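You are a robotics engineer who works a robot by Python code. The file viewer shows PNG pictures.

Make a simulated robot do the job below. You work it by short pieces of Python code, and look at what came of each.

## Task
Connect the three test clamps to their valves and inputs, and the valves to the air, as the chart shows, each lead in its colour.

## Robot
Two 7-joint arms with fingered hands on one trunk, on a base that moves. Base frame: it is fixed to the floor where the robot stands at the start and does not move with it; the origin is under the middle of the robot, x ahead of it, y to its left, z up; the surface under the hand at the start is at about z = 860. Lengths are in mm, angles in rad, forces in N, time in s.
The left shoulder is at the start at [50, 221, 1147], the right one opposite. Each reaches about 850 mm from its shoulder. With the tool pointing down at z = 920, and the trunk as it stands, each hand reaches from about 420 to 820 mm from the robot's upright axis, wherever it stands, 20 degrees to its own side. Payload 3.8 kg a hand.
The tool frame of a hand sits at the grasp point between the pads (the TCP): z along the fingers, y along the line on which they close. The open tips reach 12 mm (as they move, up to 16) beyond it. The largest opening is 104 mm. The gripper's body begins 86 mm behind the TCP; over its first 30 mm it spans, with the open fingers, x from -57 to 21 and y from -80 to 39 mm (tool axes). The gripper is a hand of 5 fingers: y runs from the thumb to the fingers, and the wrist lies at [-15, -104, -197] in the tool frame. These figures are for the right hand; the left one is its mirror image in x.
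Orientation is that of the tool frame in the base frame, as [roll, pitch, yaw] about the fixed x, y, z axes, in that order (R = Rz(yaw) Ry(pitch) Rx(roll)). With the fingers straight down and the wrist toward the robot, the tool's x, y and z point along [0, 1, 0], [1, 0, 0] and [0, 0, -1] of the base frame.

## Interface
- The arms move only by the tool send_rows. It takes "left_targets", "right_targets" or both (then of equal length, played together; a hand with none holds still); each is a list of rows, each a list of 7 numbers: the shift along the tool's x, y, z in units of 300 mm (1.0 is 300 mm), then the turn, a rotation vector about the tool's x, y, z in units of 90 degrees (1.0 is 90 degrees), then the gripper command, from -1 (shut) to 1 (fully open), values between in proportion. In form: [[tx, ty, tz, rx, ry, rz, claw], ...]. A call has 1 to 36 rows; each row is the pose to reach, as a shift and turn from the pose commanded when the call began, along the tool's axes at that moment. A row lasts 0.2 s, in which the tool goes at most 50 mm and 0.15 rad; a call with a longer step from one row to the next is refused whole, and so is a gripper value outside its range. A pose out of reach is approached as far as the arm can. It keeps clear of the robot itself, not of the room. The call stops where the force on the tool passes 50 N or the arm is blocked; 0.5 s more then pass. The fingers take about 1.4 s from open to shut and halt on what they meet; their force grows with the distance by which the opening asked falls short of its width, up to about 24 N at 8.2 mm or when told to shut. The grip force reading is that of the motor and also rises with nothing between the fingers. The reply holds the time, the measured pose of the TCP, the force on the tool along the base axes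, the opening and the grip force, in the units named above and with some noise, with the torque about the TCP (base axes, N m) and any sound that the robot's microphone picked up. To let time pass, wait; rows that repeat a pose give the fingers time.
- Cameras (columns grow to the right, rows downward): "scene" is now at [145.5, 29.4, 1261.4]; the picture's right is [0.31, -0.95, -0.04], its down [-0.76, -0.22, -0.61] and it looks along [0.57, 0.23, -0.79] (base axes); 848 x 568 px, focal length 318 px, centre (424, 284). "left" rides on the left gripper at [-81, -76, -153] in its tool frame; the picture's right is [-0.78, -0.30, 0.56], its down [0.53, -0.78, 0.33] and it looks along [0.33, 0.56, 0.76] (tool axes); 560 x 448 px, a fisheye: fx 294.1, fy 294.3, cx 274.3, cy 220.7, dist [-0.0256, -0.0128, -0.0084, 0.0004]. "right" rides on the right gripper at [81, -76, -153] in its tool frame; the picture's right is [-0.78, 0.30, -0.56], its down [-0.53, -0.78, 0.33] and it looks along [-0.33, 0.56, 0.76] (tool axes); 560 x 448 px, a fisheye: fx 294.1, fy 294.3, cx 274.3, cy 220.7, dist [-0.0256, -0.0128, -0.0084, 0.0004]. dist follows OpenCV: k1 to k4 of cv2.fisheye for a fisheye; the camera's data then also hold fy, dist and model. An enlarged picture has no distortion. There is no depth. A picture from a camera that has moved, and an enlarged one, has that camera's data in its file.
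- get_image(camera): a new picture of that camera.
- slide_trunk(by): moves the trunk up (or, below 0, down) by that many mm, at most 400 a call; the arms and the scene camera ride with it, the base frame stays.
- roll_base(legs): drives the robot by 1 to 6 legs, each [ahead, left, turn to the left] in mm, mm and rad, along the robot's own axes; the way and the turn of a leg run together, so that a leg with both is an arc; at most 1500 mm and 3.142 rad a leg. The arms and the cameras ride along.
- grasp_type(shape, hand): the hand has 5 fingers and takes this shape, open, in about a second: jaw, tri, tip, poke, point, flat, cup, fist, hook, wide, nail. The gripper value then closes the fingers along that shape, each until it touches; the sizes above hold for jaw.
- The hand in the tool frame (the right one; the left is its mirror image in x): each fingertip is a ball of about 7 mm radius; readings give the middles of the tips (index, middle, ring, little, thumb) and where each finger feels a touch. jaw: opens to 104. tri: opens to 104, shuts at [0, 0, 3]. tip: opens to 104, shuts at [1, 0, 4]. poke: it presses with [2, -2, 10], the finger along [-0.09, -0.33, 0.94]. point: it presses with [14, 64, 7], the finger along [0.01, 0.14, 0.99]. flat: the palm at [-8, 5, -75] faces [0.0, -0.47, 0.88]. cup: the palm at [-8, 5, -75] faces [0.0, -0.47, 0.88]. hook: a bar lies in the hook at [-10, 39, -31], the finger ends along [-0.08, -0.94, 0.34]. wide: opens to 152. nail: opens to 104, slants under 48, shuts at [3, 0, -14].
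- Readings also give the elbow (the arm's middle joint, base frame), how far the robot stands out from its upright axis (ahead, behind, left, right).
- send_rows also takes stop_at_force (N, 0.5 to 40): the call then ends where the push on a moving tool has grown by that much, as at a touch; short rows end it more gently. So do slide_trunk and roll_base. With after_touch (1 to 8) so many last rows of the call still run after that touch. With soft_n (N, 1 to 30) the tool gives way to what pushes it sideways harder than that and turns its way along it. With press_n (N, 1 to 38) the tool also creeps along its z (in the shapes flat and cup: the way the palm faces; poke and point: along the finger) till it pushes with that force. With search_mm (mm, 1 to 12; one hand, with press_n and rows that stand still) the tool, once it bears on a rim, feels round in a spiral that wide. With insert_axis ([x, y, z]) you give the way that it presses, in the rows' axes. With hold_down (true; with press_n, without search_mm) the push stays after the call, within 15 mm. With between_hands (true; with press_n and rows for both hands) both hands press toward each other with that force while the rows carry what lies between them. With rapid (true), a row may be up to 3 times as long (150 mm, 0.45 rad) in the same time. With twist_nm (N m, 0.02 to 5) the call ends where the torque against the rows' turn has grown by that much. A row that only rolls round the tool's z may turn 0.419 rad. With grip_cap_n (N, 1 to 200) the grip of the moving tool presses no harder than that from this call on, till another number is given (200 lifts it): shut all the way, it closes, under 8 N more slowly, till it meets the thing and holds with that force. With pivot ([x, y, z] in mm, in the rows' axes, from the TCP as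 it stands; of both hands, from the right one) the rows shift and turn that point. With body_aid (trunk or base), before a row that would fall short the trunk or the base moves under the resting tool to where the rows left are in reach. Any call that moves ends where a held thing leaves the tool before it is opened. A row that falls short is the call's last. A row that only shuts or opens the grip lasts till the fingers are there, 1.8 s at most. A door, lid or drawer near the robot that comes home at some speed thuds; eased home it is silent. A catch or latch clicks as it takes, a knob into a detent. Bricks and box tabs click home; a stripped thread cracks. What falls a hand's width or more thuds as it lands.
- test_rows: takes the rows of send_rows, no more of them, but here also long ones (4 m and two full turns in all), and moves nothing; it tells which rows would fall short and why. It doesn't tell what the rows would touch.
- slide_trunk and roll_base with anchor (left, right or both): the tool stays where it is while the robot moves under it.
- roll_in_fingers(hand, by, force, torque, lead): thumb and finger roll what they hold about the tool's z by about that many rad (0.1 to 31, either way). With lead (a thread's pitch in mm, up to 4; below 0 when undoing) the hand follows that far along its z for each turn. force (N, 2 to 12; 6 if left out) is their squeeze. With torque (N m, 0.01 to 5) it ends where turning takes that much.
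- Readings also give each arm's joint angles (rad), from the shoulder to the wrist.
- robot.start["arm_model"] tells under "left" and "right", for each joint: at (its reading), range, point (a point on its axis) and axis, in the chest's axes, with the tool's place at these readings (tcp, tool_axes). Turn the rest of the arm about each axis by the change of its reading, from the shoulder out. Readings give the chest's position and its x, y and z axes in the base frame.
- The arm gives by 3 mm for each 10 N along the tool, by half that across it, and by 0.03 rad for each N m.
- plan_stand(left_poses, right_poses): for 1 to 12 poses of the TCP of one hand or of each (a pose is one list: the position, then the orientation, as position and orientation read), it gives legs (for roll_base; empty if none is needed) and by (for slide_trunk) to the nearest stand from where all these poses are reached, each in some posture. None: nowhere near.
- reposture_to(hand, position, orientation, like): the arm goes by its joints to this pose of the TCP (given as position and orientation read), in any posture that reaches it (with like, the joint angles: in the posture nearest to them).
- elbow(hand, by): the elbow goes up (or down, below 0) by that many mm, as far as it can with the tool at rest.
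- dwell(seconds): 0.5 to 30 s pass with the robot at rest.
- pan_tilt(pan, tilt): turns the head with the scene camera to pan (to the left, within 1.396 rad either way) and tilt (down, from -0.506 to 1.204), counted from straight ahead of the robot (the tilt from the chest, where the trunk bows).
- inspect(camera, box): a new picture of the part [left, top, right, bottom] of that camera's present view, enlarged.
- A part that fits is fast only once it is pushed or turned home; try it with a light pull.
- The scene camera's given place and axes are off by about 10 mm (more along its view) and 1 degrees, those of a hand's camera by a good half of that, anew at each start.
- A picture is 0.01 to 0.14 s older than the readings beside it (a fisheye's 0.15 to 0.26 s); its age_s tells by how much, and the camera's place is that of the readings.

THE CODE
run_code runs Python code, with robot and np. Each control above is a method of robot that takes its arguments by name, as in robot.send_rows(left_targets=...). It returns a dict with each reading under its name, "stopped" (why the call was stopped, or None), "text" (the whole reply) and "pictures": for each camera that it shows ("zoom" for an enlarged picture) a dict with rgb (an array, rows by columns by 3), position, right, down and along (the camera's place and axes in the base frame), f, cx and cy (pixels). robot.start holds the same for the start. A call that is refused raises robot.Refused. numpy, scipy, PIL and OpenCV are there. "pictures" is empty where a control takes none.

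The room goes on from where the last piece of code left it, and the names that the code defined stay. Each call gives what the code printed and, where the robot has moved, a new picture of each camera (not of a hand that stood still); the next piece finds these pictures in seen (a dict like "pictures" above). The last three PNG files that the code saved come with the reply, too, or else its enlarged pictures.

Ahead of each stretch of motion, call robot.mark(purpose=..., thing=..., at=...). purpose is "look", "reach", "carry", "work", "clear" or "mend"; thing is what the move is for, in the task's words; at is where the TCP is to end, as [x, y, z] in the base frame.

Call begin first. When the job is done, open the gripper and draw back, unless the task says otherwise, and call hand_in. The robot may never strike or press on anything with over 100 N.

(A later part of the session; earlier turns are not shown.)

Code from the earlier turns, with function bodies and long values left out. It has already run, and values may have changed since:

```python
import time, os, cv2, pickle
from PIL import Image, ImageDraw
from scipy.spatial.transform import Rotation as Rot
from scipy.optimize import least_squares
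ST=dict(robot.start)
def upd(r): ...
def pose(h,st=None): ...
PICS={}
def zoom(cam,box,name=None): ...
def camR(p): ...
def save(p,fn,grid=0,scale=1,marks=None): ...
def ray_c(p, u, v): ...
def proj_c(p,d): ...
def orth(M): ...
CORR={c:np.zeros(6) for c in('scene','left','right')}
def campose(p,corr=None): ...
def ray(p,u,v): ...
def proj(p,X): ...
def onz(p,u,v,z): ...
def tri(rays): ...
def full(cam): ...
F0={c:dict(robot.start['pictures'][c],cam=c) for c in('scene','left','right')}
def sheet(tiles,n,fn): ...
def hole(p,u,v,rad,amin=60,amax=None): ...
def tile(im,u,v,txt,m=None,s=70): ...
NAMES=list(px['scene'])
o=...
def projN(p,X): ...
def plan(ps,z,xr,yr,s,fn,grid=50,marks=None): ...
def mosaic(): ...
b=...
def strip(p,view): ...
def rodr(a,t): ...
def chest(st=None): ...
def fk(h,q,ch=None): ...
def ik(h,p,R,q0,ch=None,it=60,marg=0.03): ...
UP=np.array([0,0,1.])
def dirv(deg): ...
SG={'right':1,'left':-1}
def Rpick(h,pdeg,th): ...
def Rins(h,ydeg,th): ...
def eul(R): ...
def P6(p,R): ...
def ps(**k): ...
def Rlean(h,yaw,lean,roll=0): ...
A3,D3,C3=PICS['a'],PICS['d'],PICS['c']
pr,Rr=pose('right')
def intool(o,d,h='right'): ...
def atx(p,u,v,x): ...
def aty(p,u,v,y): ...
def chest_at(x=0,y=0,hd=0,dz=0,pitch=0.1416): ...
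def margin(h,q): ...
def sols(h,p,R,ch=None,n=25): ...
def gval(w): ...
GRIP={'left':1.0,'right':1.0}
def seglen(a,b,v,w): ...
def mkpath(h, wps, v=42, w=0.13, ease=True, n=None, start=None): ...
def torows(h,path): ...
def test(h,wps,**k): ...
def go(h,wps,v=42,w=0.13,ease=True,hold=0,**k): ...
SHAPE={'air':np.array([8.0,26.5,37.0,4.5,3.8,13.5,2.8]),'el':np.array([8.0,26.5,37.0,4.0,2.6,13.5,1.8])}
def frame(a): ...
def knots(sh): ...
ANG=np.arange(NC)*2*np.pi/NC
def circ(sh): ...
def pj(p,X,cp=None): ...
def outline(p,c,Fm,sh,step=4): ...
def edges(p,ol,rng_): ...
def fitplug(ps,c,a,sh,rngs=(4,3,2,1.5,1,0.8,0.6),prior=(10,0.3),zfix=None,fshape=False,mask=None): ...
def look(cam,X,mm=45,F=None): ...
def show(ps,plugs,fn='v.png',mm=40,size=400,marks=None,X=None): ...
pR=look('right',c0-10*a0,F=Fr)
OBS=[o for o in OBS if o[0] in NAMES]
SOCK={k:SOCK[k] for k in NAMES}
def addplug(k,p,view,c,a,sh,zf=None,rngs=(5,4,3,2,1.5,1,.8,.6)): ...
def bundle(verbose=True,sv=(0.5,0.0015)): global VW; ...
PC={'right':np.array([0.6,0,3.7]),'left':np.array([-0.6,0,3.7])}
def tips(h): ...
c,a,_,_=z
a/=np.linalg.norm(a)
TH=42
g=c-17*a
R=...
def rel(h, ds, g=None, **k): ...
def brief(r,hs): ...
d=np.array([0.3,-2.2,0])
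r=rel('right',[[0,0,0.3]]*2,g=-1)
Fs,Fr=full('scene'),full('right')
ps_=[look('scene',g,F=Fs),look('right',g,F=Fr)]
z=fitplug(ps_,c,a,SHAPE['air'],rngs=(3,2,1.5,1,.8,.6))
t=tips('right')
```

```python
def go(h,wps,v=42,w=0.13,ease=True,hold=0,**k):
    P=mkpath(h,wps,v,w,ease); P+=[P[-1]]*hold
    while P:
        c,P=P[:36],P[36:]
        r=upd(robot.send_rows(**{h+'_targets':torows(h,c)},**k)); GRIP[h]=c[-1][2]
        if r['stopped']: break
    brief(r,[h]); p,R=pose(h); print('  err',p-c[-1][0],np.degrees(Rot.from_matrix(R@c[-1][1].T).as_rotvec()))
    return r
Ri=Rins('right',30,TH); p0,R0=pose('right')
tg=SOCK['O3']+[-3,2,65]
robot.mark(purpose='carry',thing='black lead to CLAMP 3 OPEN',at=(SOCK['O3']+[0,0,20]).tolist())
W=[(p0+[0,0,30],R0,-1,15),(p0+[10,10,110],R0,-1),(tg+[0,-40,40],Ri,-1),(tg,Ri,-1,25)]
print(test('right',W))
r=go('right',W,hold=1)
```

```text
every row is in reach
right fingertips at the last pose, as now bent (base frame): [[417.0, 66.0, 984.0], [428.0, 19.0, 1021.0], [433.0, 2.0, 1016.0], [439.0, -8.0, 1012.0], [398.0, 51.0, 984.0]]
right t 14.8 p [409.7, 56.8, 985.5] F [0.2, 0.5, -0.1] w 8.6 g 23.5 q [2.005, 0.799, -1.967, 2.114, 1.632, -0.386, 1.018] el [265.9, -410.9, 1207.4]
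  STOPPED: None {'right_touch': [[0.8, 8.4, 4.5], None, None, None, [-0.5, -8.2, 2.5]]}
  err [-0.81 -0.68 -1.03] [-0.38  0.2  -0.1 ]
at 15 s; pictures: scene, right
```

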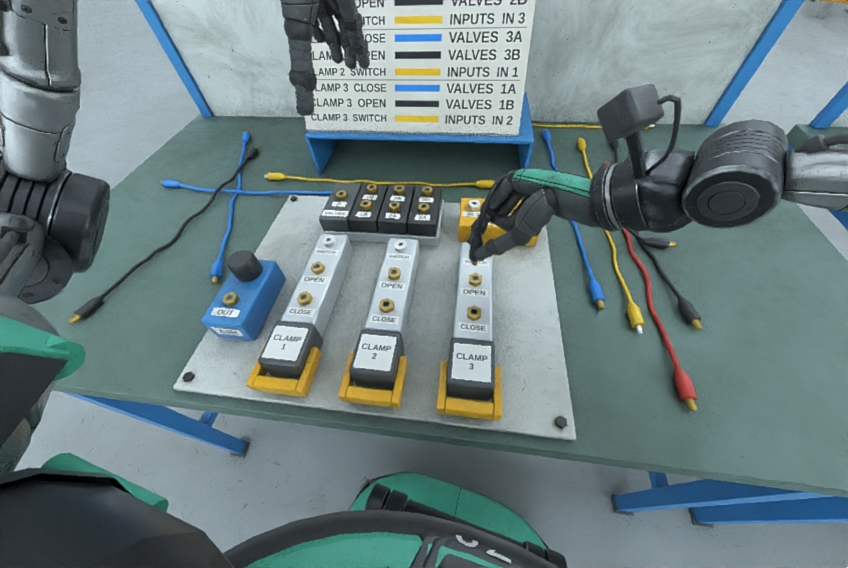

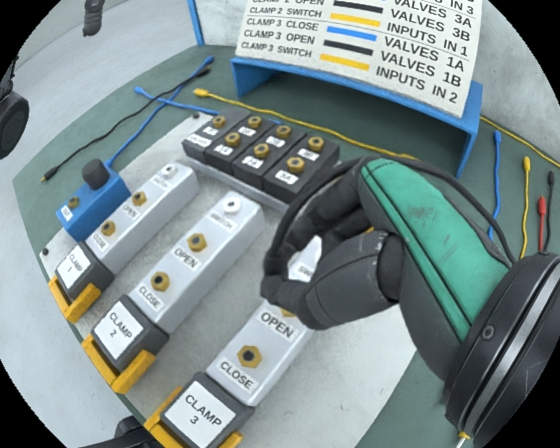

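```python
NV=[2]; USED=set()
def observe(cams,names=None,tol=3.0,sheetfn=None):
    # find the free holes in these cameras; returns list of obs
    NV[0]+=1; out=[]; T=[]
    for cam in cams:
        F=full(cam); o,Rc=campose(F)
        for k in (names or NAMES):
            if k in USED: continue
            d=SOCK[k]-o; L=np.linalg.norm(d)
            if -d[2]/L<0.35 or (d@Rc[:,2])/L<0.55: continue
            p=look(cam,SOCK[k],mm=22,F=F)
            if p is None: continue
            u=pj(p,SOCK[k]); sc=p['f']/(d@Rc[:,2]); H,W=p['rgb'].shape[:2]
            if not(20<u[0]<W-20 and 20<u[1]<H-20): continue
            rr=3.4 if k[0] in 'SI' else 4.5
            ring=pj(p,SOCK[k]+rr*np.stack([np.cos(ANG),np.sin(ANG),0*ANG],1)); A=cv2.contourArea(ring.astype(np.float32))
            h=hole(p,u[0],u[1],max(tol,4.5)*sc,amin=0.55*A,amax=1.5*A)
            if h and np.hypot(h[0]-u[0],h[1]-u[1])<tol*sc:
                out.append((k,strip(p,(cam,NV[0])),h[0],h[1]))
            if sheetfn: T.append(tile(p['rgb'],u[0],u[1],cam[0]+k,h[2] if h else None,s=55))
    if sheetfn and T: sheet(T,12,sheetfn)
    return out
ob=observe(['scene','right','left'],tol=8,sheetfn='t.png')
for k,p,u,v in ob:
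    if p['cam']=='right': print(k,onz(p,u,v,SOCK[k][2])-SOCK[k],end=';')
OBS+=ob
s,e=bundle()
pc=tips('right').mean(0)
PS=[look(c_,pc-[0,0,10]) for c_ in('scene','right','left')]
t=tips('right'); show(PS,[],X=pc-[0,0,8],marks={'i':t[0],'t':t[1]},size=450,mm=40)
```

```text
OUT [ 4.85 -5.39  0.  ];P [ 1.93 -4.59  0.  ];1B [ 1.63 -3.81  0.  ];2B [ 1.65 -2.97  0.  ];3B [ 1.53 -2.41  0.  ];1A [ 2.14 -3.59  0.  ];2A [ 1.94 -2.99  0.  ];3A [ 1.96 -2.28  0.  ];S1 [ 3.18 -3.85  0.  ];O1 [ 3.81 -3.86  0.  ];C1 [ 4.55 -3.9   0.  ];S2 [ 2.87 -2.32  0.  ];O2 [ 3.42 -2.28  0.  ];C2 [ 4.06 -2.21  0.  ];C3 [ 3.52 -0.74  0.  ];scene [-0.84  8.63 -8.46] [-0.55  0.2   0.36]
left [1.22 1.81 7.76] [-0.15 -0.38  0.27]
right [-2.61  4.15  1.22] [-0.05 -0.08 -0.36]
OUT [283.39 372.2  921.58] 0.05 | P [528.75 324.92 923.84] 0.11 | 1B [560.65 279.54 923.84] 0.06 | 2B [569.73 229.98 923.83] 0.47 | 3B [578.83 180.36 923.85] 0.08 | 1A [514.96 271.13 923.85] 0.1 | 2A [524.1  221.57 923.84] 0.05 | 3A [533.16 171.97 923.85] 0.08 | IN1 [572.17  94.06 915.66] 0.08 | IN2 [579.88  52.35 915.66] 0.1 | IN3 [587.45  10.75 915.65] 0.17 | S1 [424.44 295.54 917.64] 0.15 | O1 [369.88 285.45 917.77] 0.04 | C1 [315.4  275.38 917.76] 0.07 | S2 [445.32 181.54 917.65] 0.18 | O2 [390.77 171.46 917.77] 0.02 | C2 [336.29 161.45 917.76] 0.04 | S3 [466.25  67.5  917.64] 0.11 | O3 [411.69  57.49 917.77] 0.06 | C3 [357.17  47.53 917.77] 0.06 | K2n [ 345.58 -297.12  865.01] 0.08 | Rn [ 350.92 -221.77  865.02] 0.1 | K1n [ 470.99 -243.43  865.03] 0.16 | Y1n [ 442.07 -171.86  865.12] 0.08 | B1n [ 470.71 -120.7   865.14] 0.11 | K2f [ 809.15 -210.87  865.11] 0.26 | Rf [ 816.62 -140.69  865.07] 0.08 | K1f [ 934.86 -156.6   865.07] 0.24 | Y1f [907.31 -86.97 865.11] 0.29 | B1f [929.32  -6.1  865.01] 0.93 | Y3r [1025.95 -227.26  865.06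] 0.23 | 
('right', 0) [ 0.05 -0.31  0.42] [ 0.02  0.06 -0.  ]
('right', 1) [ 0.04  0.21 -0.04] [-0.03 -0.   -0.  ]
('right', 3) [-0.14  0.15 -0.35] [ 0.01 -0.07 -0.01]
('scene', 0) [-0.03  0.03  0.  ] [ 0.   -0.    0.02]
('scene', 1) [ 0.06  0.09 -0.09] [-0.01  0.02 -0.03]
('scene', 3) [-0.04 -0.07  0.07] [ 0.   -0.01  0.01]
at 17 s; pictures: t.png, v.png
```

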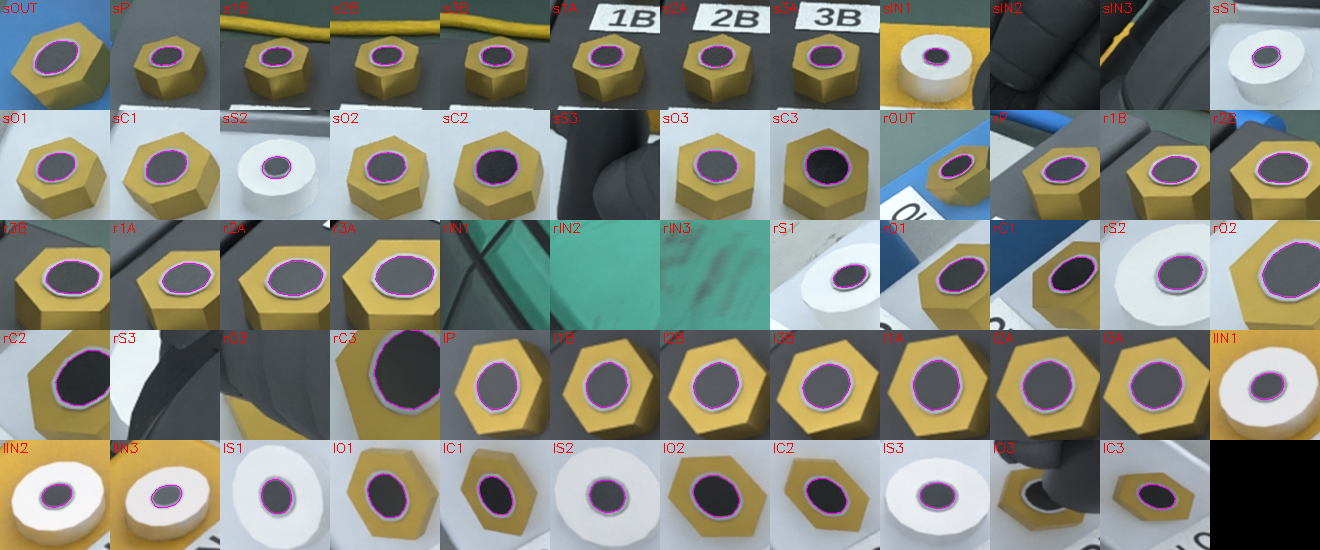

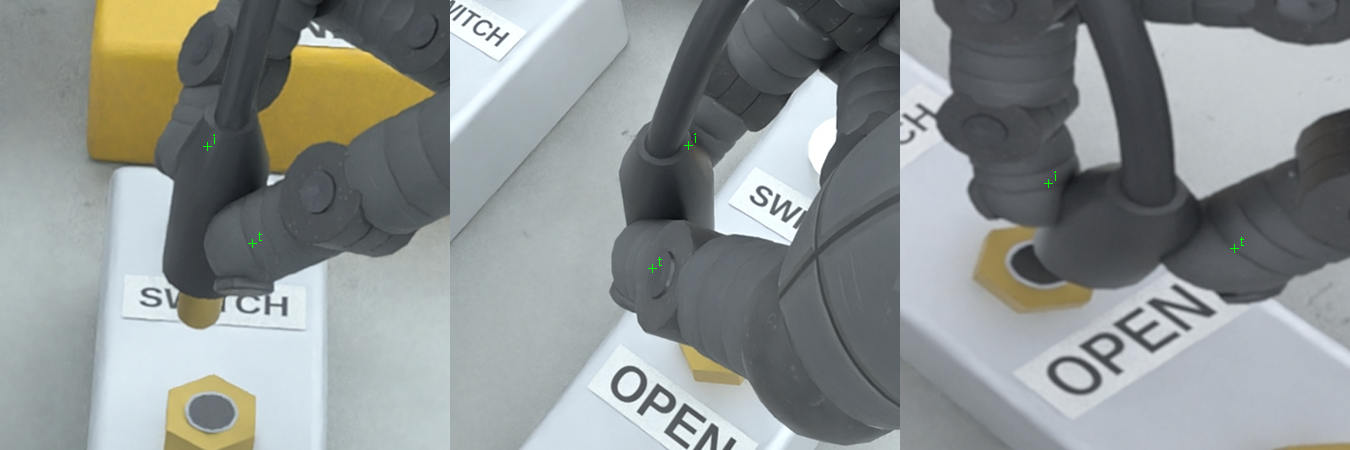

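```python
SHOWN=[]
def show(ps,plugs,fn='v.png',mm=40,size=400,marks=None,X=None,gam=0.7):
    T=[]; SHOWN.clear()
    for p in ps:
        if p is None: continue
        cen=X if X is not None else plugs[0][0]-10*plugs[0][1]; cp=campose(p); sc=p['f']/((cen-cp[0])@cp[1][:,2]); u=pj(p,cen); k=size/(2*mm*sc)
        M=np.array([[k,0,size/2-k*u[0]],[0,k,size/2-k*u[1]]]); im=cv2.warpAffine((255*(np.asarray(p['rgb'])/255.)**gam).astype(np.uint8),M,(size,size),flags=cv2.INTER_CUBIC)
        SHOWN.append((p,M,size))
        for c,a,sh in plugs:
            for q in outline(p,c,frame(a),sh,step=6/k)[:,3:5]: cv2.circle(im,tuple(np.round(M@np.r_[q,1]).astype(int).tolist()),1,(255,0,255),-1)
        for nme,q in (marks or {}).items():
            w=tuple(np.round(M@np.r_[pj(p,np.array(q,float)),1]).astype(int).tolist()); cv2.drawMarker(im,w,(0,255,0),cv2.MARKER_CROSS,8,1); cv2.putText(im,str(nme),(w[0]+5,w[1]-3),0,.4,(0,255,0),1)
        T.append(im)
    Image.fromarray(np.hstack(T)).save(fn)
def click(x,y):
    p,M,size=SHOWN[int(x//SHOWN[0][2])]; x=x%size
    return ray(p,(x-M[0,2])/M[0,0],(y-M[1,2])/M[1,1])
def caps(h):
    # capsules of thumb and index near the tips, base frame
    p,R=pose(h); f=np.array(ST[h+'_fingertips']); s=SG[h]; i,t=f[0],f[4]
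    C=[(i+[0,1,1],i+[2*s,14,-14],7.8),(i+[2*s,14,-14],i+[4*s,26,-35],9),(i+[4*s,26,-35],np.array([8*s,25,-75]),10),
       (t+[0,-1,1],t+[0,-16,-14],8.5),(t+[0,-16,-14],t+[0,-28,-36],11),(t+[0,-28,-36],np.array([0,-48,-90]),17)]
    return [(p+R@a,p+R@b,r) for a,b,r in C]
def capmask(C,grow=0.8):
    def m(p,ol,c,Fm,sh):
        L=circ(sh); X=c+(L[ol[:,0].astype(int)]*(1-ol[:,2:3])+L[ol[:,1].astype(int)]*ol[:,2:3])@Fm.T; o,_=campose(p)
        d=X-o; Ln=np.linalg.norm(d,axis=1); d/=Ln[:,None]; bad=np.zeros(len(X),bool)
        for a,b,r in C:
            for t in np.linspace(0,1,8):
                q=a+t*(b-a)-o; s=d@q; bad|=(np.linalg.norm(q-s[:,None]*d,axis=1)<r+grow)&(s<Ln+2)
        return bad
    return m
rear,er=tri([click(228,121),click(664,154),click(1150,203)]); print(rear,er)
o,d=click(199,314); b=(o-rear)@d; cc=(o-rear)@(o-rear)-50**2; tt=-b+np.sqrt(b*b-cc); tip=o+tt*d; a=(tip-rear)/50; print(tip,a)
z=fitplug(PS,rear+37*a,a,SHAPE['air'],rngs=(2,1.5,1,.8,.6,.6),mask=capmask(caps('right'))); print(z)
p,R=pose('right'); print('tool: face',R.T@(z[0]-p),'axis',R.T@z[1],'tip',z[0]+13*z[1])
show(PS,[z[:3]],X=pc-[0,0,8],size=450,mm=35)
```

```text
Traceback (most recent call last):
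  File "code27", line 33, in <module>
    rear,er=tri([click(228,121),click(664,154),click(1150,203)]); print(rear,er)
                 ~~~~~^^^^^^^^^
  File "code27", line 16, in click
    p,M,size=SHOWN[int(x//SHOWN[0][2])]; x=x%size
                          ~~~~~^^^
IndexError: list index out of range
at 17 s; pictures: none, as the robot has not moved
```

```python
show(PS,[],X=pc-[0,0,8],size=450,mm=40)
rear,er=tri([click(228,121),click(664,154),click(1150,203)]); print(rear,er)
o,d=click(199,314); b=(o-rear)@d; cc=(o-rear)@(o-rear)-50**2; tt=-b+np.sqrt(b*b-cc); tip=o+tt*d; a=(tip-rear)/50; print(tip,a)
z=fitplug(PS,rear+37*a,a,SHAPE['air'],rngs=(2,1.5,1,.8,.6,.6),mask=capmask(caps('right'))); print(z)
p,R=pose('right'); print('tool: face',R.T@(z[0]-p),'axis',R.T@z[1],'tip',z[0]+13*z[1])
show(PS,[z[:3]],X=pc-[0,0,8],size=450,mm=35)
```

```text
[408.02  60.53 999.03] [0.8224639910689028, 1.0574638633513163, 1.2516903701955338]
[408.91  61.74 949.06] [ 0.02  0.02 -1.  ]
(array([407.32,  61.29, 964.07]), array([-0.05,  0.02, -1.  ]), array([ 8.1 , 25.7 , 37.  ,  4.15,  4.  , 13.  ,  3.3 ]), [(108, 0.07), (57, 0.12), (81, 0.03)])
tool: face [-10.49   0.31  19.37] axis [-0.63 -0.02  0.77] tip [406.73  61.58 951.08]
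at 17 s; pictures: v.png
```

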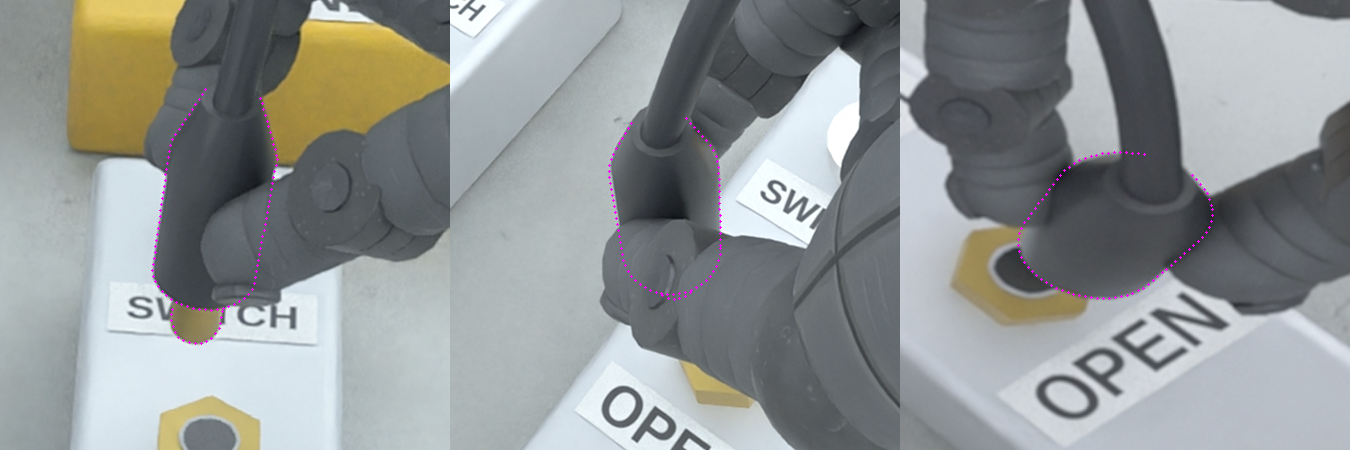

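```python
HELD={}
def sethold(h,z):
    p,R=pose(h); HELD[h]=(R.T@(z[0]-p),R.T@z[1],z[2])
def held(h):
    p,R=pose(h); c,a,sh=HELD[h]; return p+R@c,R@a,sh
def upright(h,R):
    a=R@HELD[h][1]; ax=np.cross(a,-UP); s=np.linalg.norm(ax)
    return Rot.from_rotvec(ax/max(s,1e-9)*np.arctan2(s,a@-UP)).as_matrix()@R
def over(h,k,ht,R=None):
    R=upright(h,pose(h)[1] if R is None else R); c,a,sh=HELD[h]
    return SOCK[k]+[0,0,ht]-R@(c+sh[5]*a),R
def remeasure(h,cams=('scene','right','left'),k=None,rngs=(2,1.5,1,.8,.6,.6),fn='v.png',prior=(3,0.15),size=400,mm=32):
    global PS
    c,a,sh=held(h); PS=[p for p in [look(c_,c-8*a) for c_ in cams] if p is not None]
    z=fitplug(PS,c,a,sh,rngs=rngs,mask=capmask(caps(h)),prior=prior); sethold(h,z); tip=z[0]+sh[5]*z[1]
    print('tool face',HELD[h][0],'axis',HELD[h][1],'| base axis',z[1],'fit',z[3])
    if k: print('tip - socket',tip-SOCK[k])
    show(PS,[z[:3]],fn=fn,X=z[0]-8*z[1],size=size,mm=mm,marks={k:SOCK[k]} if k else None); return z
sethold('right',z)
p1,R1=over('right','O3',3.5)
r=go('right',[(p1+[0,0,8],R1,-1,14),(p1,R1,-1,6)],hold=1)
z=remeasure('right',k='O3')
```

```text
right t 18.1 p [412.4, 54.6, 955.7] F [-0.4, 0.2, -0.1] w 8.6 g 23.9 q [1.977, 0.78, -2.032, 2.112, 1.429, -0.325, 1.129] el [267.7, -409.8, 1200.5]
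  STOPPED: None {'right_touch': [[1.8, 7.9, 3.9], None, None, None, [-1.0, -7.9, 2.3]]}
  err [-0.69  1.12 -0.19] [0.18 0.06 0.01]
tool face [-11.09   0.16  20.32] axis [-0.61 -0.01  0.79] | base axis [-0.01  0.04 -1.  ] fit [(98, 0.07), (27, 0.19), (78, 0.01)]
tip - socket [-1.    1.7   2.22]
at 19 s; pictures: scene, right, v.png
```

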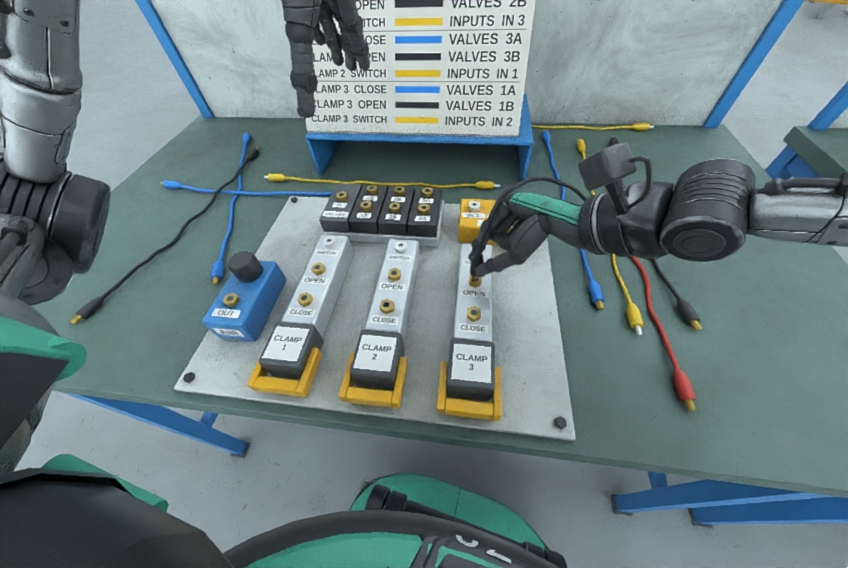

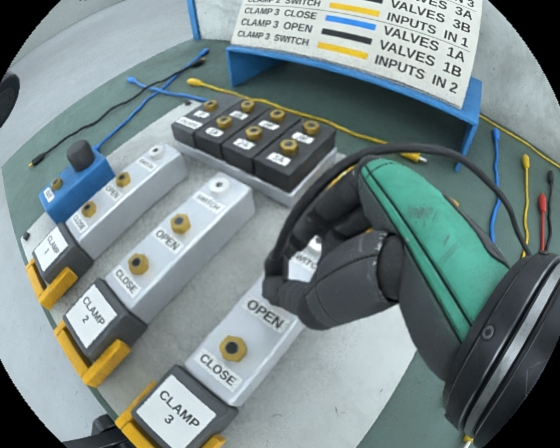

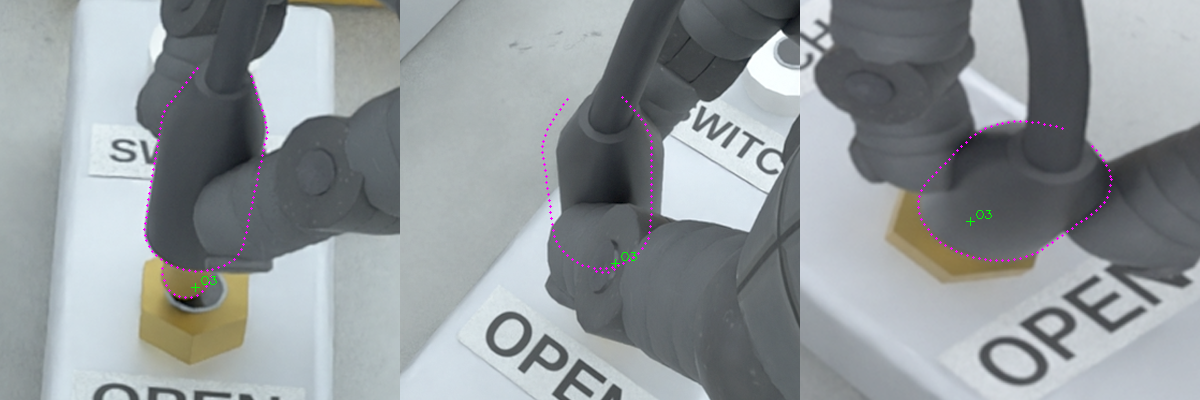

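```python
LOC={c:np.zeros(6) for c in('scene','left','right')}
def campose(p,corr=None):
    c=(CORR[p['cam']]+p.get('vw',0)) if corr is None else corr
    R=orth(camR(p)); return np.array(p['position'])+R@c[:3], R@Rot.from_rotvec(c[3:6]).as_matrix()
def solveview(ob,sv=(1.0,0.004)):
    P=np.array([p['position'] for k,p,u,v in ob]);Rr_=np.array([orth(camR(p)) for k,p,u,v in ob]);D=np.array([ray_c(p,u,v) for k,p,u,v in ob]);X=np.array([SOCK[o[0]] for o in ob]); c0=CORR[ob[0][1]['cam']]
    def f(x,raw=False):
        c=c0+x; o=P+Rr_@c[:3]; d=np.einsum('nij,nj->ni',Rr_,Rot.from_rotvec(c[3:]).apply(D)); e=X-o; L=np.linalg.norm(e,axis=1,keepdims=True); r=np.cross(e/L,d)
        if raw: return np.linalg.norm(r*L,axis=1)
        return np.r_[(r/0.0005).ravel(),x[:3]/sv[0],x[3:]/sv[1]]
    s=least_squares(f,np.zeros(6),loss='soft_l1',f_scale=2); return s.x,f(s.x,True),f(np.zeros(6),True)
LASTOB=[]
def localize(cams,tol=5,sv=(1.0,0.004)):
    ob=observe(cams,tol=tol); LASTOB[:]=ob; txt=[]
    for cam in cams:
        o=[x for x in ob if x[1]['cam']==cam]; LOC[cam]=np.zeros(6)
        if len(o)>=2:
            LOC[cam],e,e0=solveview(o,sv); txt.append(f'{cam} n={len(o)} was {np.median(e0):.2f} now {np.median(e):.2f}/{e.max():.2f}')
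        else: txt.append(f'{cam} n={len(o)}')
    print(' ; '.join(txt))
def lookv(cam,X,mm=45):
    p=look(cam,X,mm)
    if p is not None: p['vw']=LOC[cam].copy()
    return p
def remeasure(h,cams=('scene','right','left'),k=None,rngs=(2,1.5,1,.8,.6,.6),fn='v.png',prior=(3,0.15),size=400,mm=32,loc=True):
    global PS
    if loc: localize(cams)
    c,a,sh=held(h); PS=[p for p in [lookv(c_,c-8*a) for c_ in cams] if p is not None]
    z=fitplug(PS,c,a,sh,rngs=rngs,mask=capmask(caps(h)),prior=prior); sethold(h,z); tip=z[0]+sh[5]*z[1]
    print('tool face',HELD[h][0],'axis',HELD[h][1],'| base axis',z[1],'fit',z[3])
    if k: print('tip - socket',tip-SOCK[k])
    show(PS,[z[:3]],fn=fn,X=z[0]-8*z[1],size=size,mm=mm,marks={k:SOCK[k]} if k else None); return z
z=remeasure('right',k='O3')
print(LOC)
for p in PS: print(p['cam'],p['position'],p['age_s'])
F=full('right'); p,R=pose('right'); print(R.T@(F['position']-p),(R.T@orth(camR(F))).round(4).tolist())
```

```text
scene n=16 was 0.10 now 0.06/0.17 ; right n=15 was 1.51 now 0.05/0.09 ; left n=18 was 0.10 now 0.03/0.06
tool face [-11.08   0.25  20.48] axis [-0.6  -0.01  0.8 ] | base axis [-0.01  0.04 -1.  ] fit [(93, 0.04), (58, 0.07), (78, 0.01)]
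tip - socket [-1.04  1.91  2.11]
{'scene': array([-0.06, -0.07,  0.05, -0.  , -0.  ,  0.  ]), 'left': array([-0.13, -0.06,  0.09, -0.  ,  0.  ,  0.  ]), 'right': array([-1.78, -0.71,  0.83,  0.  ,  0.  ,  0.  ])}
scene [ 143.1   29.4 1267.4] 0.095
right [ 360.2  -16.5 1121.9] 0.209
left [ 379.5  150.9 1291.6] 0.244
[  79.53  -76.9  -152.2 ] [[-0.7775, -0.5341, -0.332], [0.2961, -0.7766, 0.556], [-0.5548, 0.334, 0.762]]
at 19 s; pictures: v.png
```

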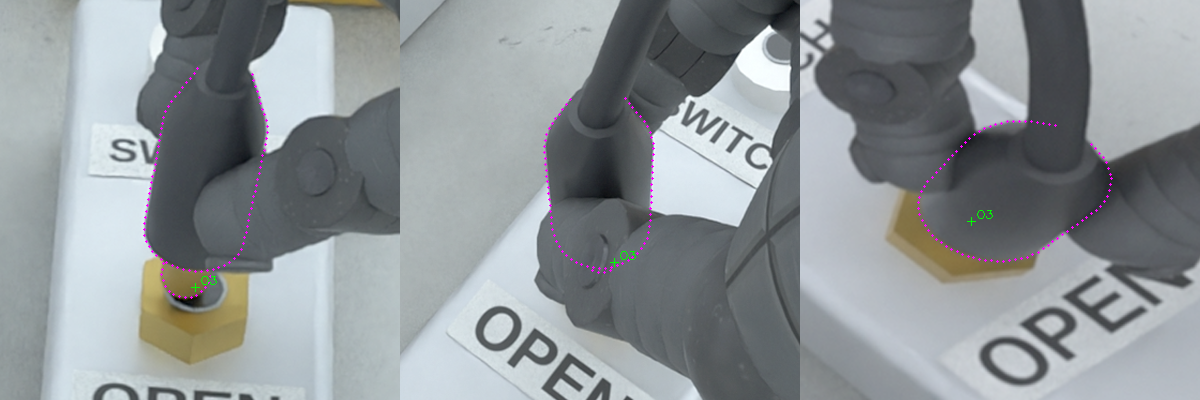

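```python
robot.mark(purpose='work',thing='black lead into CLAMP 3 OPEN',at=(over('right','O3',-13)[0]).tolist())
p1,R1=over('right','O3',1.5)
P=[(p1,R1,-1),(p1+[0,0,-0.5],R1,-1)]+[(p1+[0,0,-d],R1,-1) for d in (2,4,6,8.5,11,13,15,17,19,21)]
r=upd(robot.send_rows(right_targets=torows('right',P),stop_at_force=15)); brief(r,['right']); print(r['right_ft_torque'])
z=remeasure('right',k='O3',rngs=(4,3,2,1.5,1,.8,.6))
```

```text
right t 21.8 p [414.8, 53.9, 939.5] F [-1.9, -0.8, 11.4] w 8.7 g 24.5 q [1.962, 0.757, -2.047, 2.101, 1.319, -0.333, 1.203] el [274.4, -402.5, 1196.4]
  STOPPED: None {'right_touch': [[0.9, 6.3, 3.6], None, None, None, [0.9, -8.0, 3.2]], 'heard': 'snap'}
[-0.01, 0.03, -0.01]
scene n=16 was 0.09 now 0.05/0.14 ; right n=15 was 0.35 now 0.07/0.40 ; left n=18 was 0.37 now 0.05/0.11
tool face [-9.9  -1.15 20.06] axis [-0.61 -0.03  0.79] | base axis [-0.   -0.01 -1.  ] fit [(83, 0.06), (58, 0.09), (77, 0.01)]
tip - socket [  0.36  -0.39 -13.25]
at 22 s; pictures: scene, right, v.png
```

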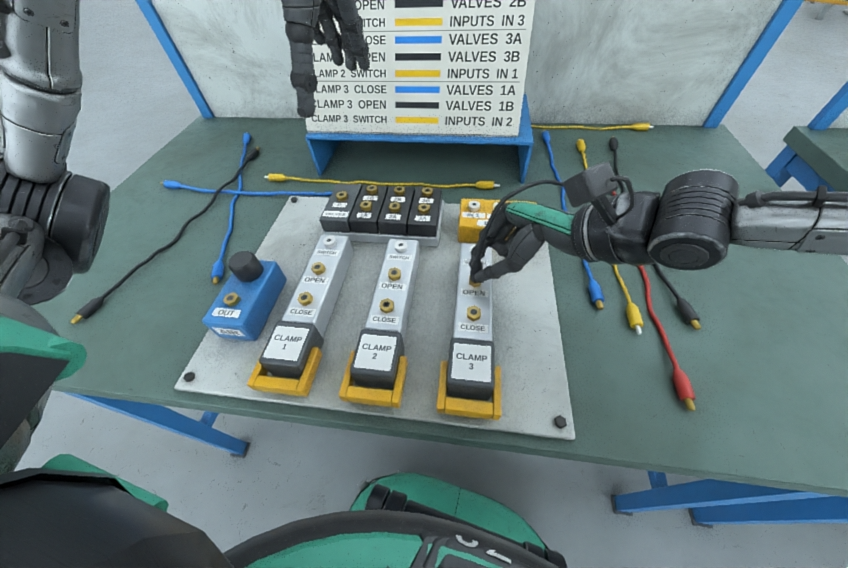

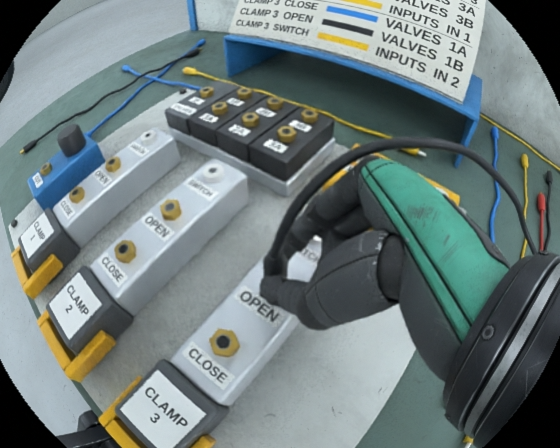

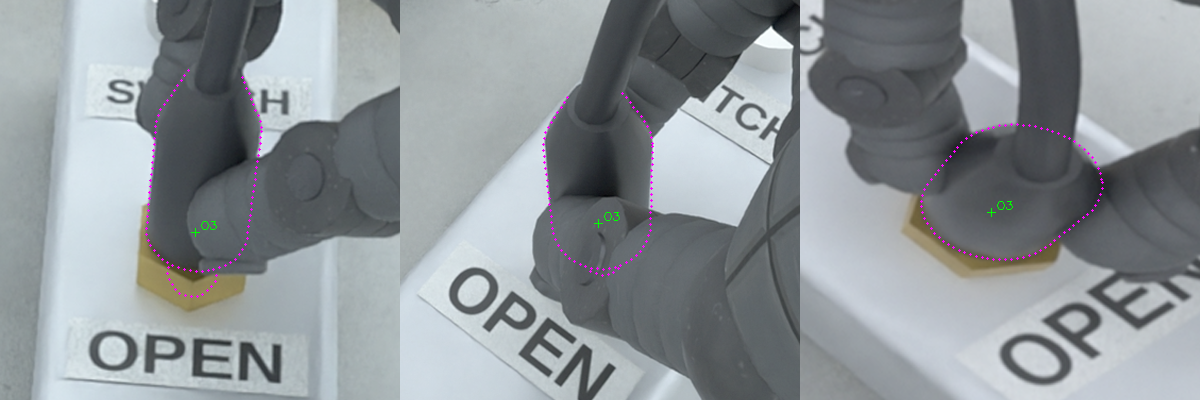

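```python
USED.add('O3')
a=zoom('left',[400,0,560,200],'a'); b=zoom('right',[440,120,560,330],'b')
```

```text
at 22 s; pictures: 425_zoom.png, 426_zoom.png
```

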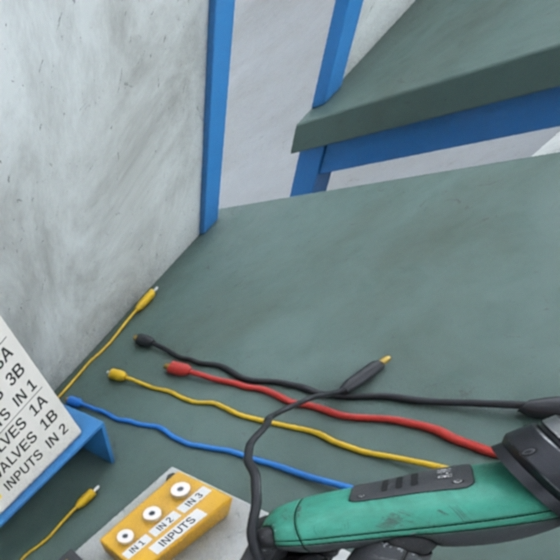

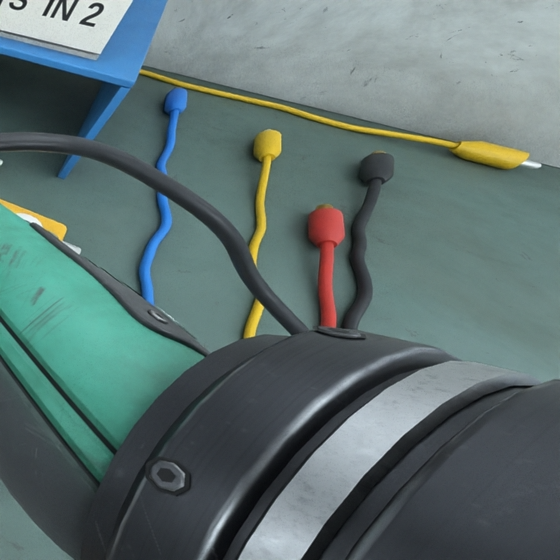

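```python
ZP=866.0
A=PICS['a']; A['vw']=LOC['left']
tp,rr=onz(A,389,357,ZP),onz(A,343,389,ZP+2); print(tp,rr,np.linalg.norm(tp-rr))
a=(tp-rr)/np.linalg.norm(tp-rr); z=fitplug([A],tp-13*a,a,SHAPE['air'],rngs=(2,1.5,1,.8),zfix=ZP); print(z)
c,a=z[:2]; pdeg=np.degrees(np.arctan2(a[1],a[0])); print(pdeg)
Rg=Rpick('right',pdeg,TH); g=c-17*a; tg=g-Rg@PC['right']
p0,R0=pose('right'); hh=np.cross(UP,R0[:,1]); yy=R0[:,1]
W=[(p0+[0,0,3],R0,gval(20),3),(p0+[0,0,4],R0,gval(34),1),(p0-45*hh+[0,0,18],R0,gval(36),20),(p0-110*hh-40*yy+[0,0,90],R0,gval(36)),(tg+[-40,0,170],Rg,gval(36)),(tg+[0,0,55],Rg,gval(36),30)]
print(test('right',W))
```

```text
[ 613.51 -242.15  866.  ] [ 609.26 -194.75  868.  ] 47.62817560255665
(array([ 612.76, -228.32,  865.97]), array([ 0.12, -0.99, -0.11]), array([ 8.1 , 25.7 , 37.  ,  4.15,  4.  , 13.  ,  3.3 ]), [(66, 0.26)])
-83.07162852305534
every row is in reach
right fingertips at the last pose, as now bent (base frame): [[620.0, -211.0, 919.0], [602.0, -171.0, 968.0], [601.0, -178.0, 985.0], [601.0, -182.0, 998.0], [596.0, -213.0, 921.0]]
at 22 s; pictures: scene
```

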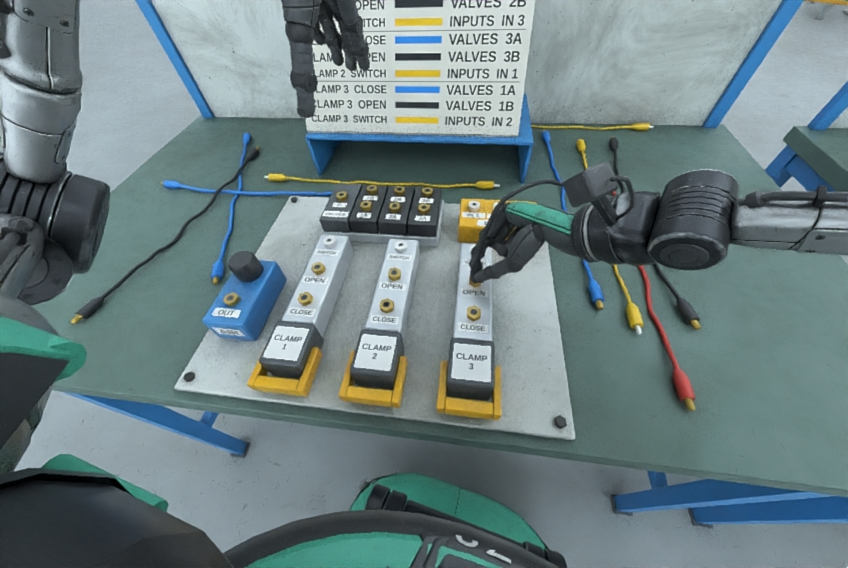

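```python
robot.mark(purpose='clear',thing='black lead at CLAMP 3 OPEN',at=W[3][0].tolist())
r=go('right',W[:4],ease=False)
robot.mark(purpose='reach',thing='black lead, free plug',at=tg.tolist())
r=go('right',W[4:],hold=1)
```

```text
right t 24.0 p [432.4, -62.8, 1022.5] F [0.3, -0.6, 0.5] w 36.3 g 0.1 q [2.019, 1.157, -1.864, 2.117, 1.997, -0.648, 0.463] el [189.7, -478.4, 1187.2]
  err [-2.83 -1.48 -6.06] [-0.36  0.05 -0.17]
right t 28.3 p [612.1, -208.4, 925.7] F [0.6, -0.5, 0.2] w 36.3 g 0.0 q [2.026, 0.435, -2.201, 1.63, 0.845, -1.4, 0.97] el [315.6, -323.9, 1220.3]
  err [ 1.66  0.81 -0.02] [0.01 0.26 0.14]
at 28 s; pictures: scene, right
```

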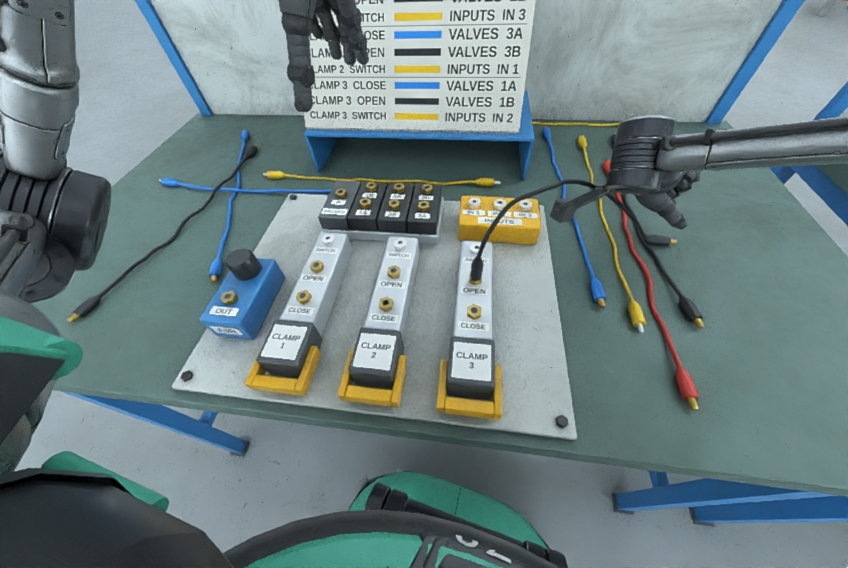

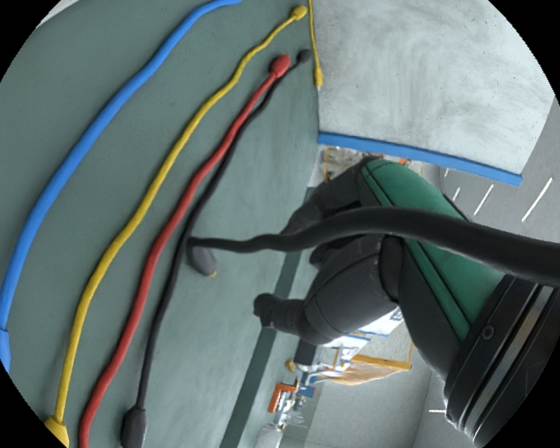

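```python
def findplug(c,a,sh,cams=('scene','right','left'),rngs=(5,4,3,2,1.5,1,.8,.6),loc=True,zfix=None,h=None,size=400,prior=(6,0.2)):
    global PS
    if loc: localize(cams)
    PS=[p for p in [lookv(c_,np.array(c)-10*np.array(a)) for c_ in cams] if p is not None]
    z=fitplug(PS,c,a,sh,rngs=rngs,zfix=zfix,prior=prior,mask=capmask(caps(h)) if h else None)
    print('face',z[0],'axis',z[1],'deg',round(np.degrees(np.arctan2(z[1][1],z[1][0])),1),z[3])
    mk=None
    if h: t=tips(h); mk={'i':t[0],'t':t[1]}
    show(PS,[z[:3]],size=size,mm=38,marks=mk); return z
z=findplug(c,a,SHAPE['air'],h='right')
```

```text
scene n=19 was 0.09 now 0.08/0.23 ; right n=0 ; left n=18 was 0.44 now 0.05/0.08
face [ 614.25 -229.08  864.99] axis [ 0.15 -0.99 -0.04] deg -81.4 [(185, 0.01), (70, 0.25), (59, 0.48)]
at 28 s; pictures: v.png
```

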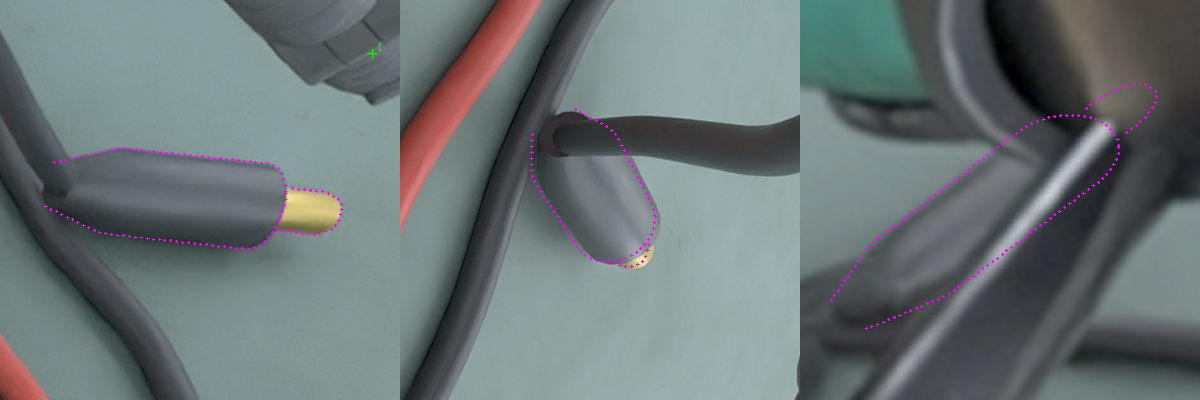

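```python
def pickpose(h,c,a,th,back=17):
    a2=np.array([a[0],a[1],0.]);a2/=np.linalg.norm(a2); pdeg=np.degrees(np.arctan2(a2[1],a2[0]))
    R=Rpick(h,pdeg,th); g=c-back*a; return g-R@PC[h],R,g
def pick(h,z,th=42,back=17,op=32,dz=1.5,close=True,pre=True):
    c,a,sh=z[:3]; tg,R,g=pickpose(h,c,a,th,back)
    if pre:
        r=go(h,[(tg+[0,0,20],R,gval(op),25),(tg+[0,0,8],R,gval(op),10)],hold=1)
        if r['stopped']: return r
    P=[(tg+[0,0,d],R,GRIP[h]) for d in (6,4.5,3.5,2.5,dz,dz)]
    r=upd(robot.send_rows(**{h+'_targets':torows(h,P)},stop_at_force=2.5)); brief(r,[h]); print('  tips-g',tips(h).mean(0)-g)
    if not close: return r
    if np.abs(tips(h).mean(0)-g).max()>4.5: print('NOT CLOSED'); return r
    r=rel(h,[[0,0,0.3 if r['stopped'] else 0]]*2,g=-1)
    p,R=pose(h); t=tips(h).mean(0); c2=c+((t-c)@R[:,1])*R[:,1]; sethold(h,(c2,a,sh)); print('  held',HELD[h][:2])
    return r
r=pick('right',z)
z=remeasure('right',cams=('scene','right'),rngs=(3,2,1.5,1,.8,.6))
```

```text
right t 29.8 p [611.7, -207.7, 876.7] F [0.2, -0.2, 0.3] w 33.6 g 0.0 q [1.899, 0.443, -2.185, 1.606, 0.724, -1.384, 1.012] el [322.3, -326.5, 1181.4]
  err [0.33 2.27 0.08] [ 0.27  0.06 -0.1 ]
right t 31.2 p [612.4, -210.4, 870.3] F [-0.3, 0.3, -0.5] w 33.6 g 0.0 q [1.887, 0.44, -2.19, 1.597, 0.71, -1.384, 1.019] el [326.0, -323.1, 1178.1]
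  tips-g [ 1.09 -0.46  2.01]
right t 33.3 p [612.4, -210.5, 870.5] F [-0.5, 0.2, -0.2] w 8.7 g 23.7 q [1.887, 0.44, -2.19, 1.597, 0.71, -1.384, 1.019] el [326.0, -323.1, 1178.1]
  STOPPED: None {'left_mean force': [-0.03, -0.08, -0.03], 'right_mean force': [-0.06, -0.03, 0.17], 'right_touch': [[1.0, 5.4, 4.5], None, None, None, [-0.6, -9.5, 2.7]]}
  held (array([-8.3 , -3.05, 17.59]), array([-0.63,  0.  ,  0.77]))
scene n=17 was 0.08 now 0.04/0.15 ; right n=0
tool face [-7.1   4.53 22.75] axis [-0.62  0.06  0.78] | base axis [ 0.2  -0.98 -0.06] fit [(70, 0.02), (49, 0.15)]
at 33 s; pictures: scene, right, v.png
```

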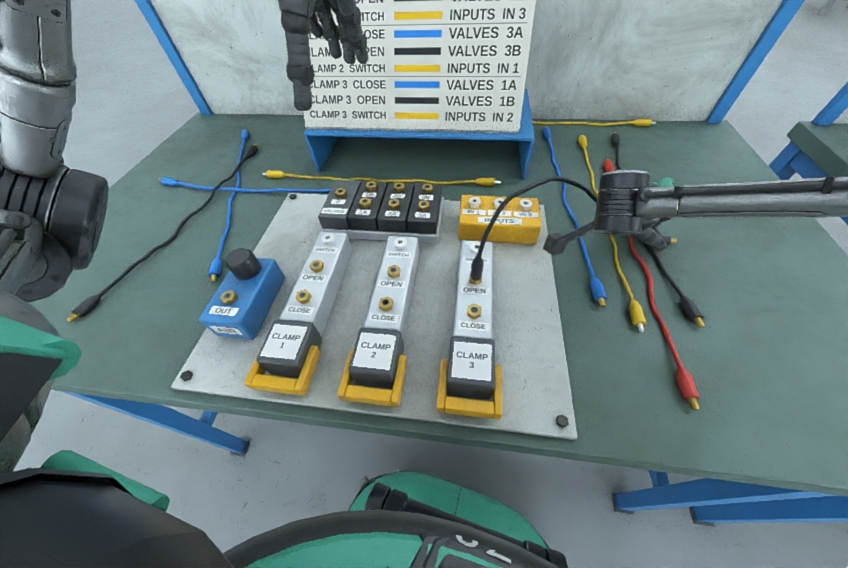

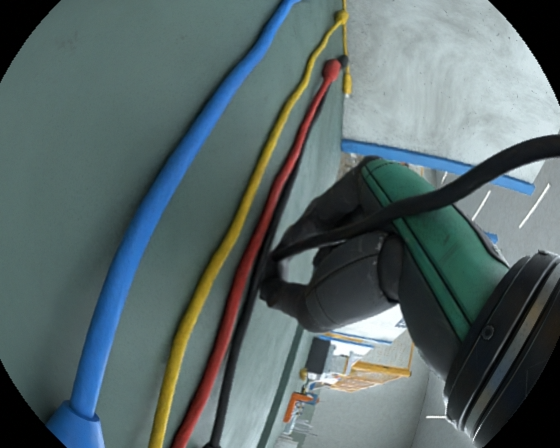

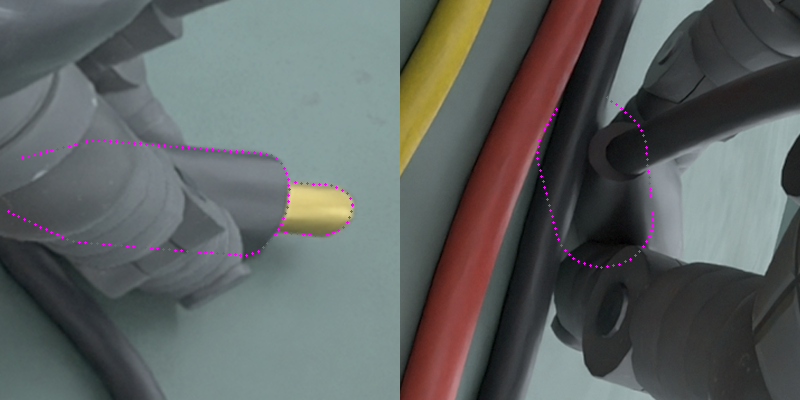

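```python
HELD['right']=(np.array([-9.5,0.2,18.5]),np.array([-0.63,0,0.777]),SHAPE['air'])
def slerp(A,B,f): return A@Rot.from_rotvec(f*Rot.from_matrix(A.T@B).as_rotvec()).as_matrix()
def drive(x,y,hd,**k):
    x0,y0,h0=ST['robot x, y, heading']; t=np.radians(hd)-h0
    d=rodr(UP,-(h0+t/2))@np.array([x-x0,y-y0,0])/np.sinc(t/2/np.pi)
    t0=ST['time']; r=upd(robot.roll_base(legs=[[float(d[0]),float(d[1]),float(t)]],**k))
    print('base',r['robot x, y, heading'],'took',round(r['time']-t0,1),r['stopped'],r.get('heard')); return r
p0,R0=pose('right'); Ri=Rins('right',25,40)
robot.mark(purpose='carry',thing='black lead to VALVES 1B',at=(SOCK['1B']+[0,0,22]).tolist())
W=[(p0+[0,0,30],R0,-1,15),(p0+[-10,0,120],slerp(R0,Ri,0.45),-1),([560,-130,1100],Ri,-1)]
print(test('right',W))
r=go('right',W)
r=drive(-20,230,10.4)
brief(r,['right','left'])
```

```text
every row is in reach
right fingertips at the last pose, as now bent (base frame): [[565.0, -124.0, 1099.0], [573.0, -169.0, 1139.0], [578.0, -187.0, 1134.0], [582.0, -198.0, 1131.0], [544.0, -136.0, 1100.0]]
right t 37.3 p [561.4, -128.9, 1102.2] F [-0.2, -0.5, 0.2] w 8.1 g 23.9 q [1.897, 0.977, -1.559, 1.532, 2.213, -0.99, 0.251] el [234.6, -445.4, 1185.8]
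  STOPPED: None {'right_touch': [[1.3, 6.3, 3.4], None, None, None, [0.4, -9.9, 3.0]]}
  err [1.4 1.1 2.2] [ 0.02 -0.07 -0.12]
base [-19.9, 237.0, 0.192] took 2.5 None None
right t 39.8 p [553.4, 208.1, 1102.4] F [0.2, -0.9, 0.1] w 7.1 g 23.9 q [1.895, 0.979, -1.557, 1.536, 2.211, -0.988, 0.251] el [289.9, -165.0, 1184.7]
left t 39.8 p [384.4, 544.7, 1138.1] F [-1.4, -0.5, 0.1] w 103.8 g 0.0 q [1.281, 0.887, -0.431, 2.124, 1.121, -2.002, 0.77] el [131.9, 705.3, 1093.4]
  STOPPED: None {'right_touch': [[0.5, 5.2, 3.6], None, None, None, [-1.1, -9.6, 3.1]]}
at 40 s; pictures: scene, right, left
```

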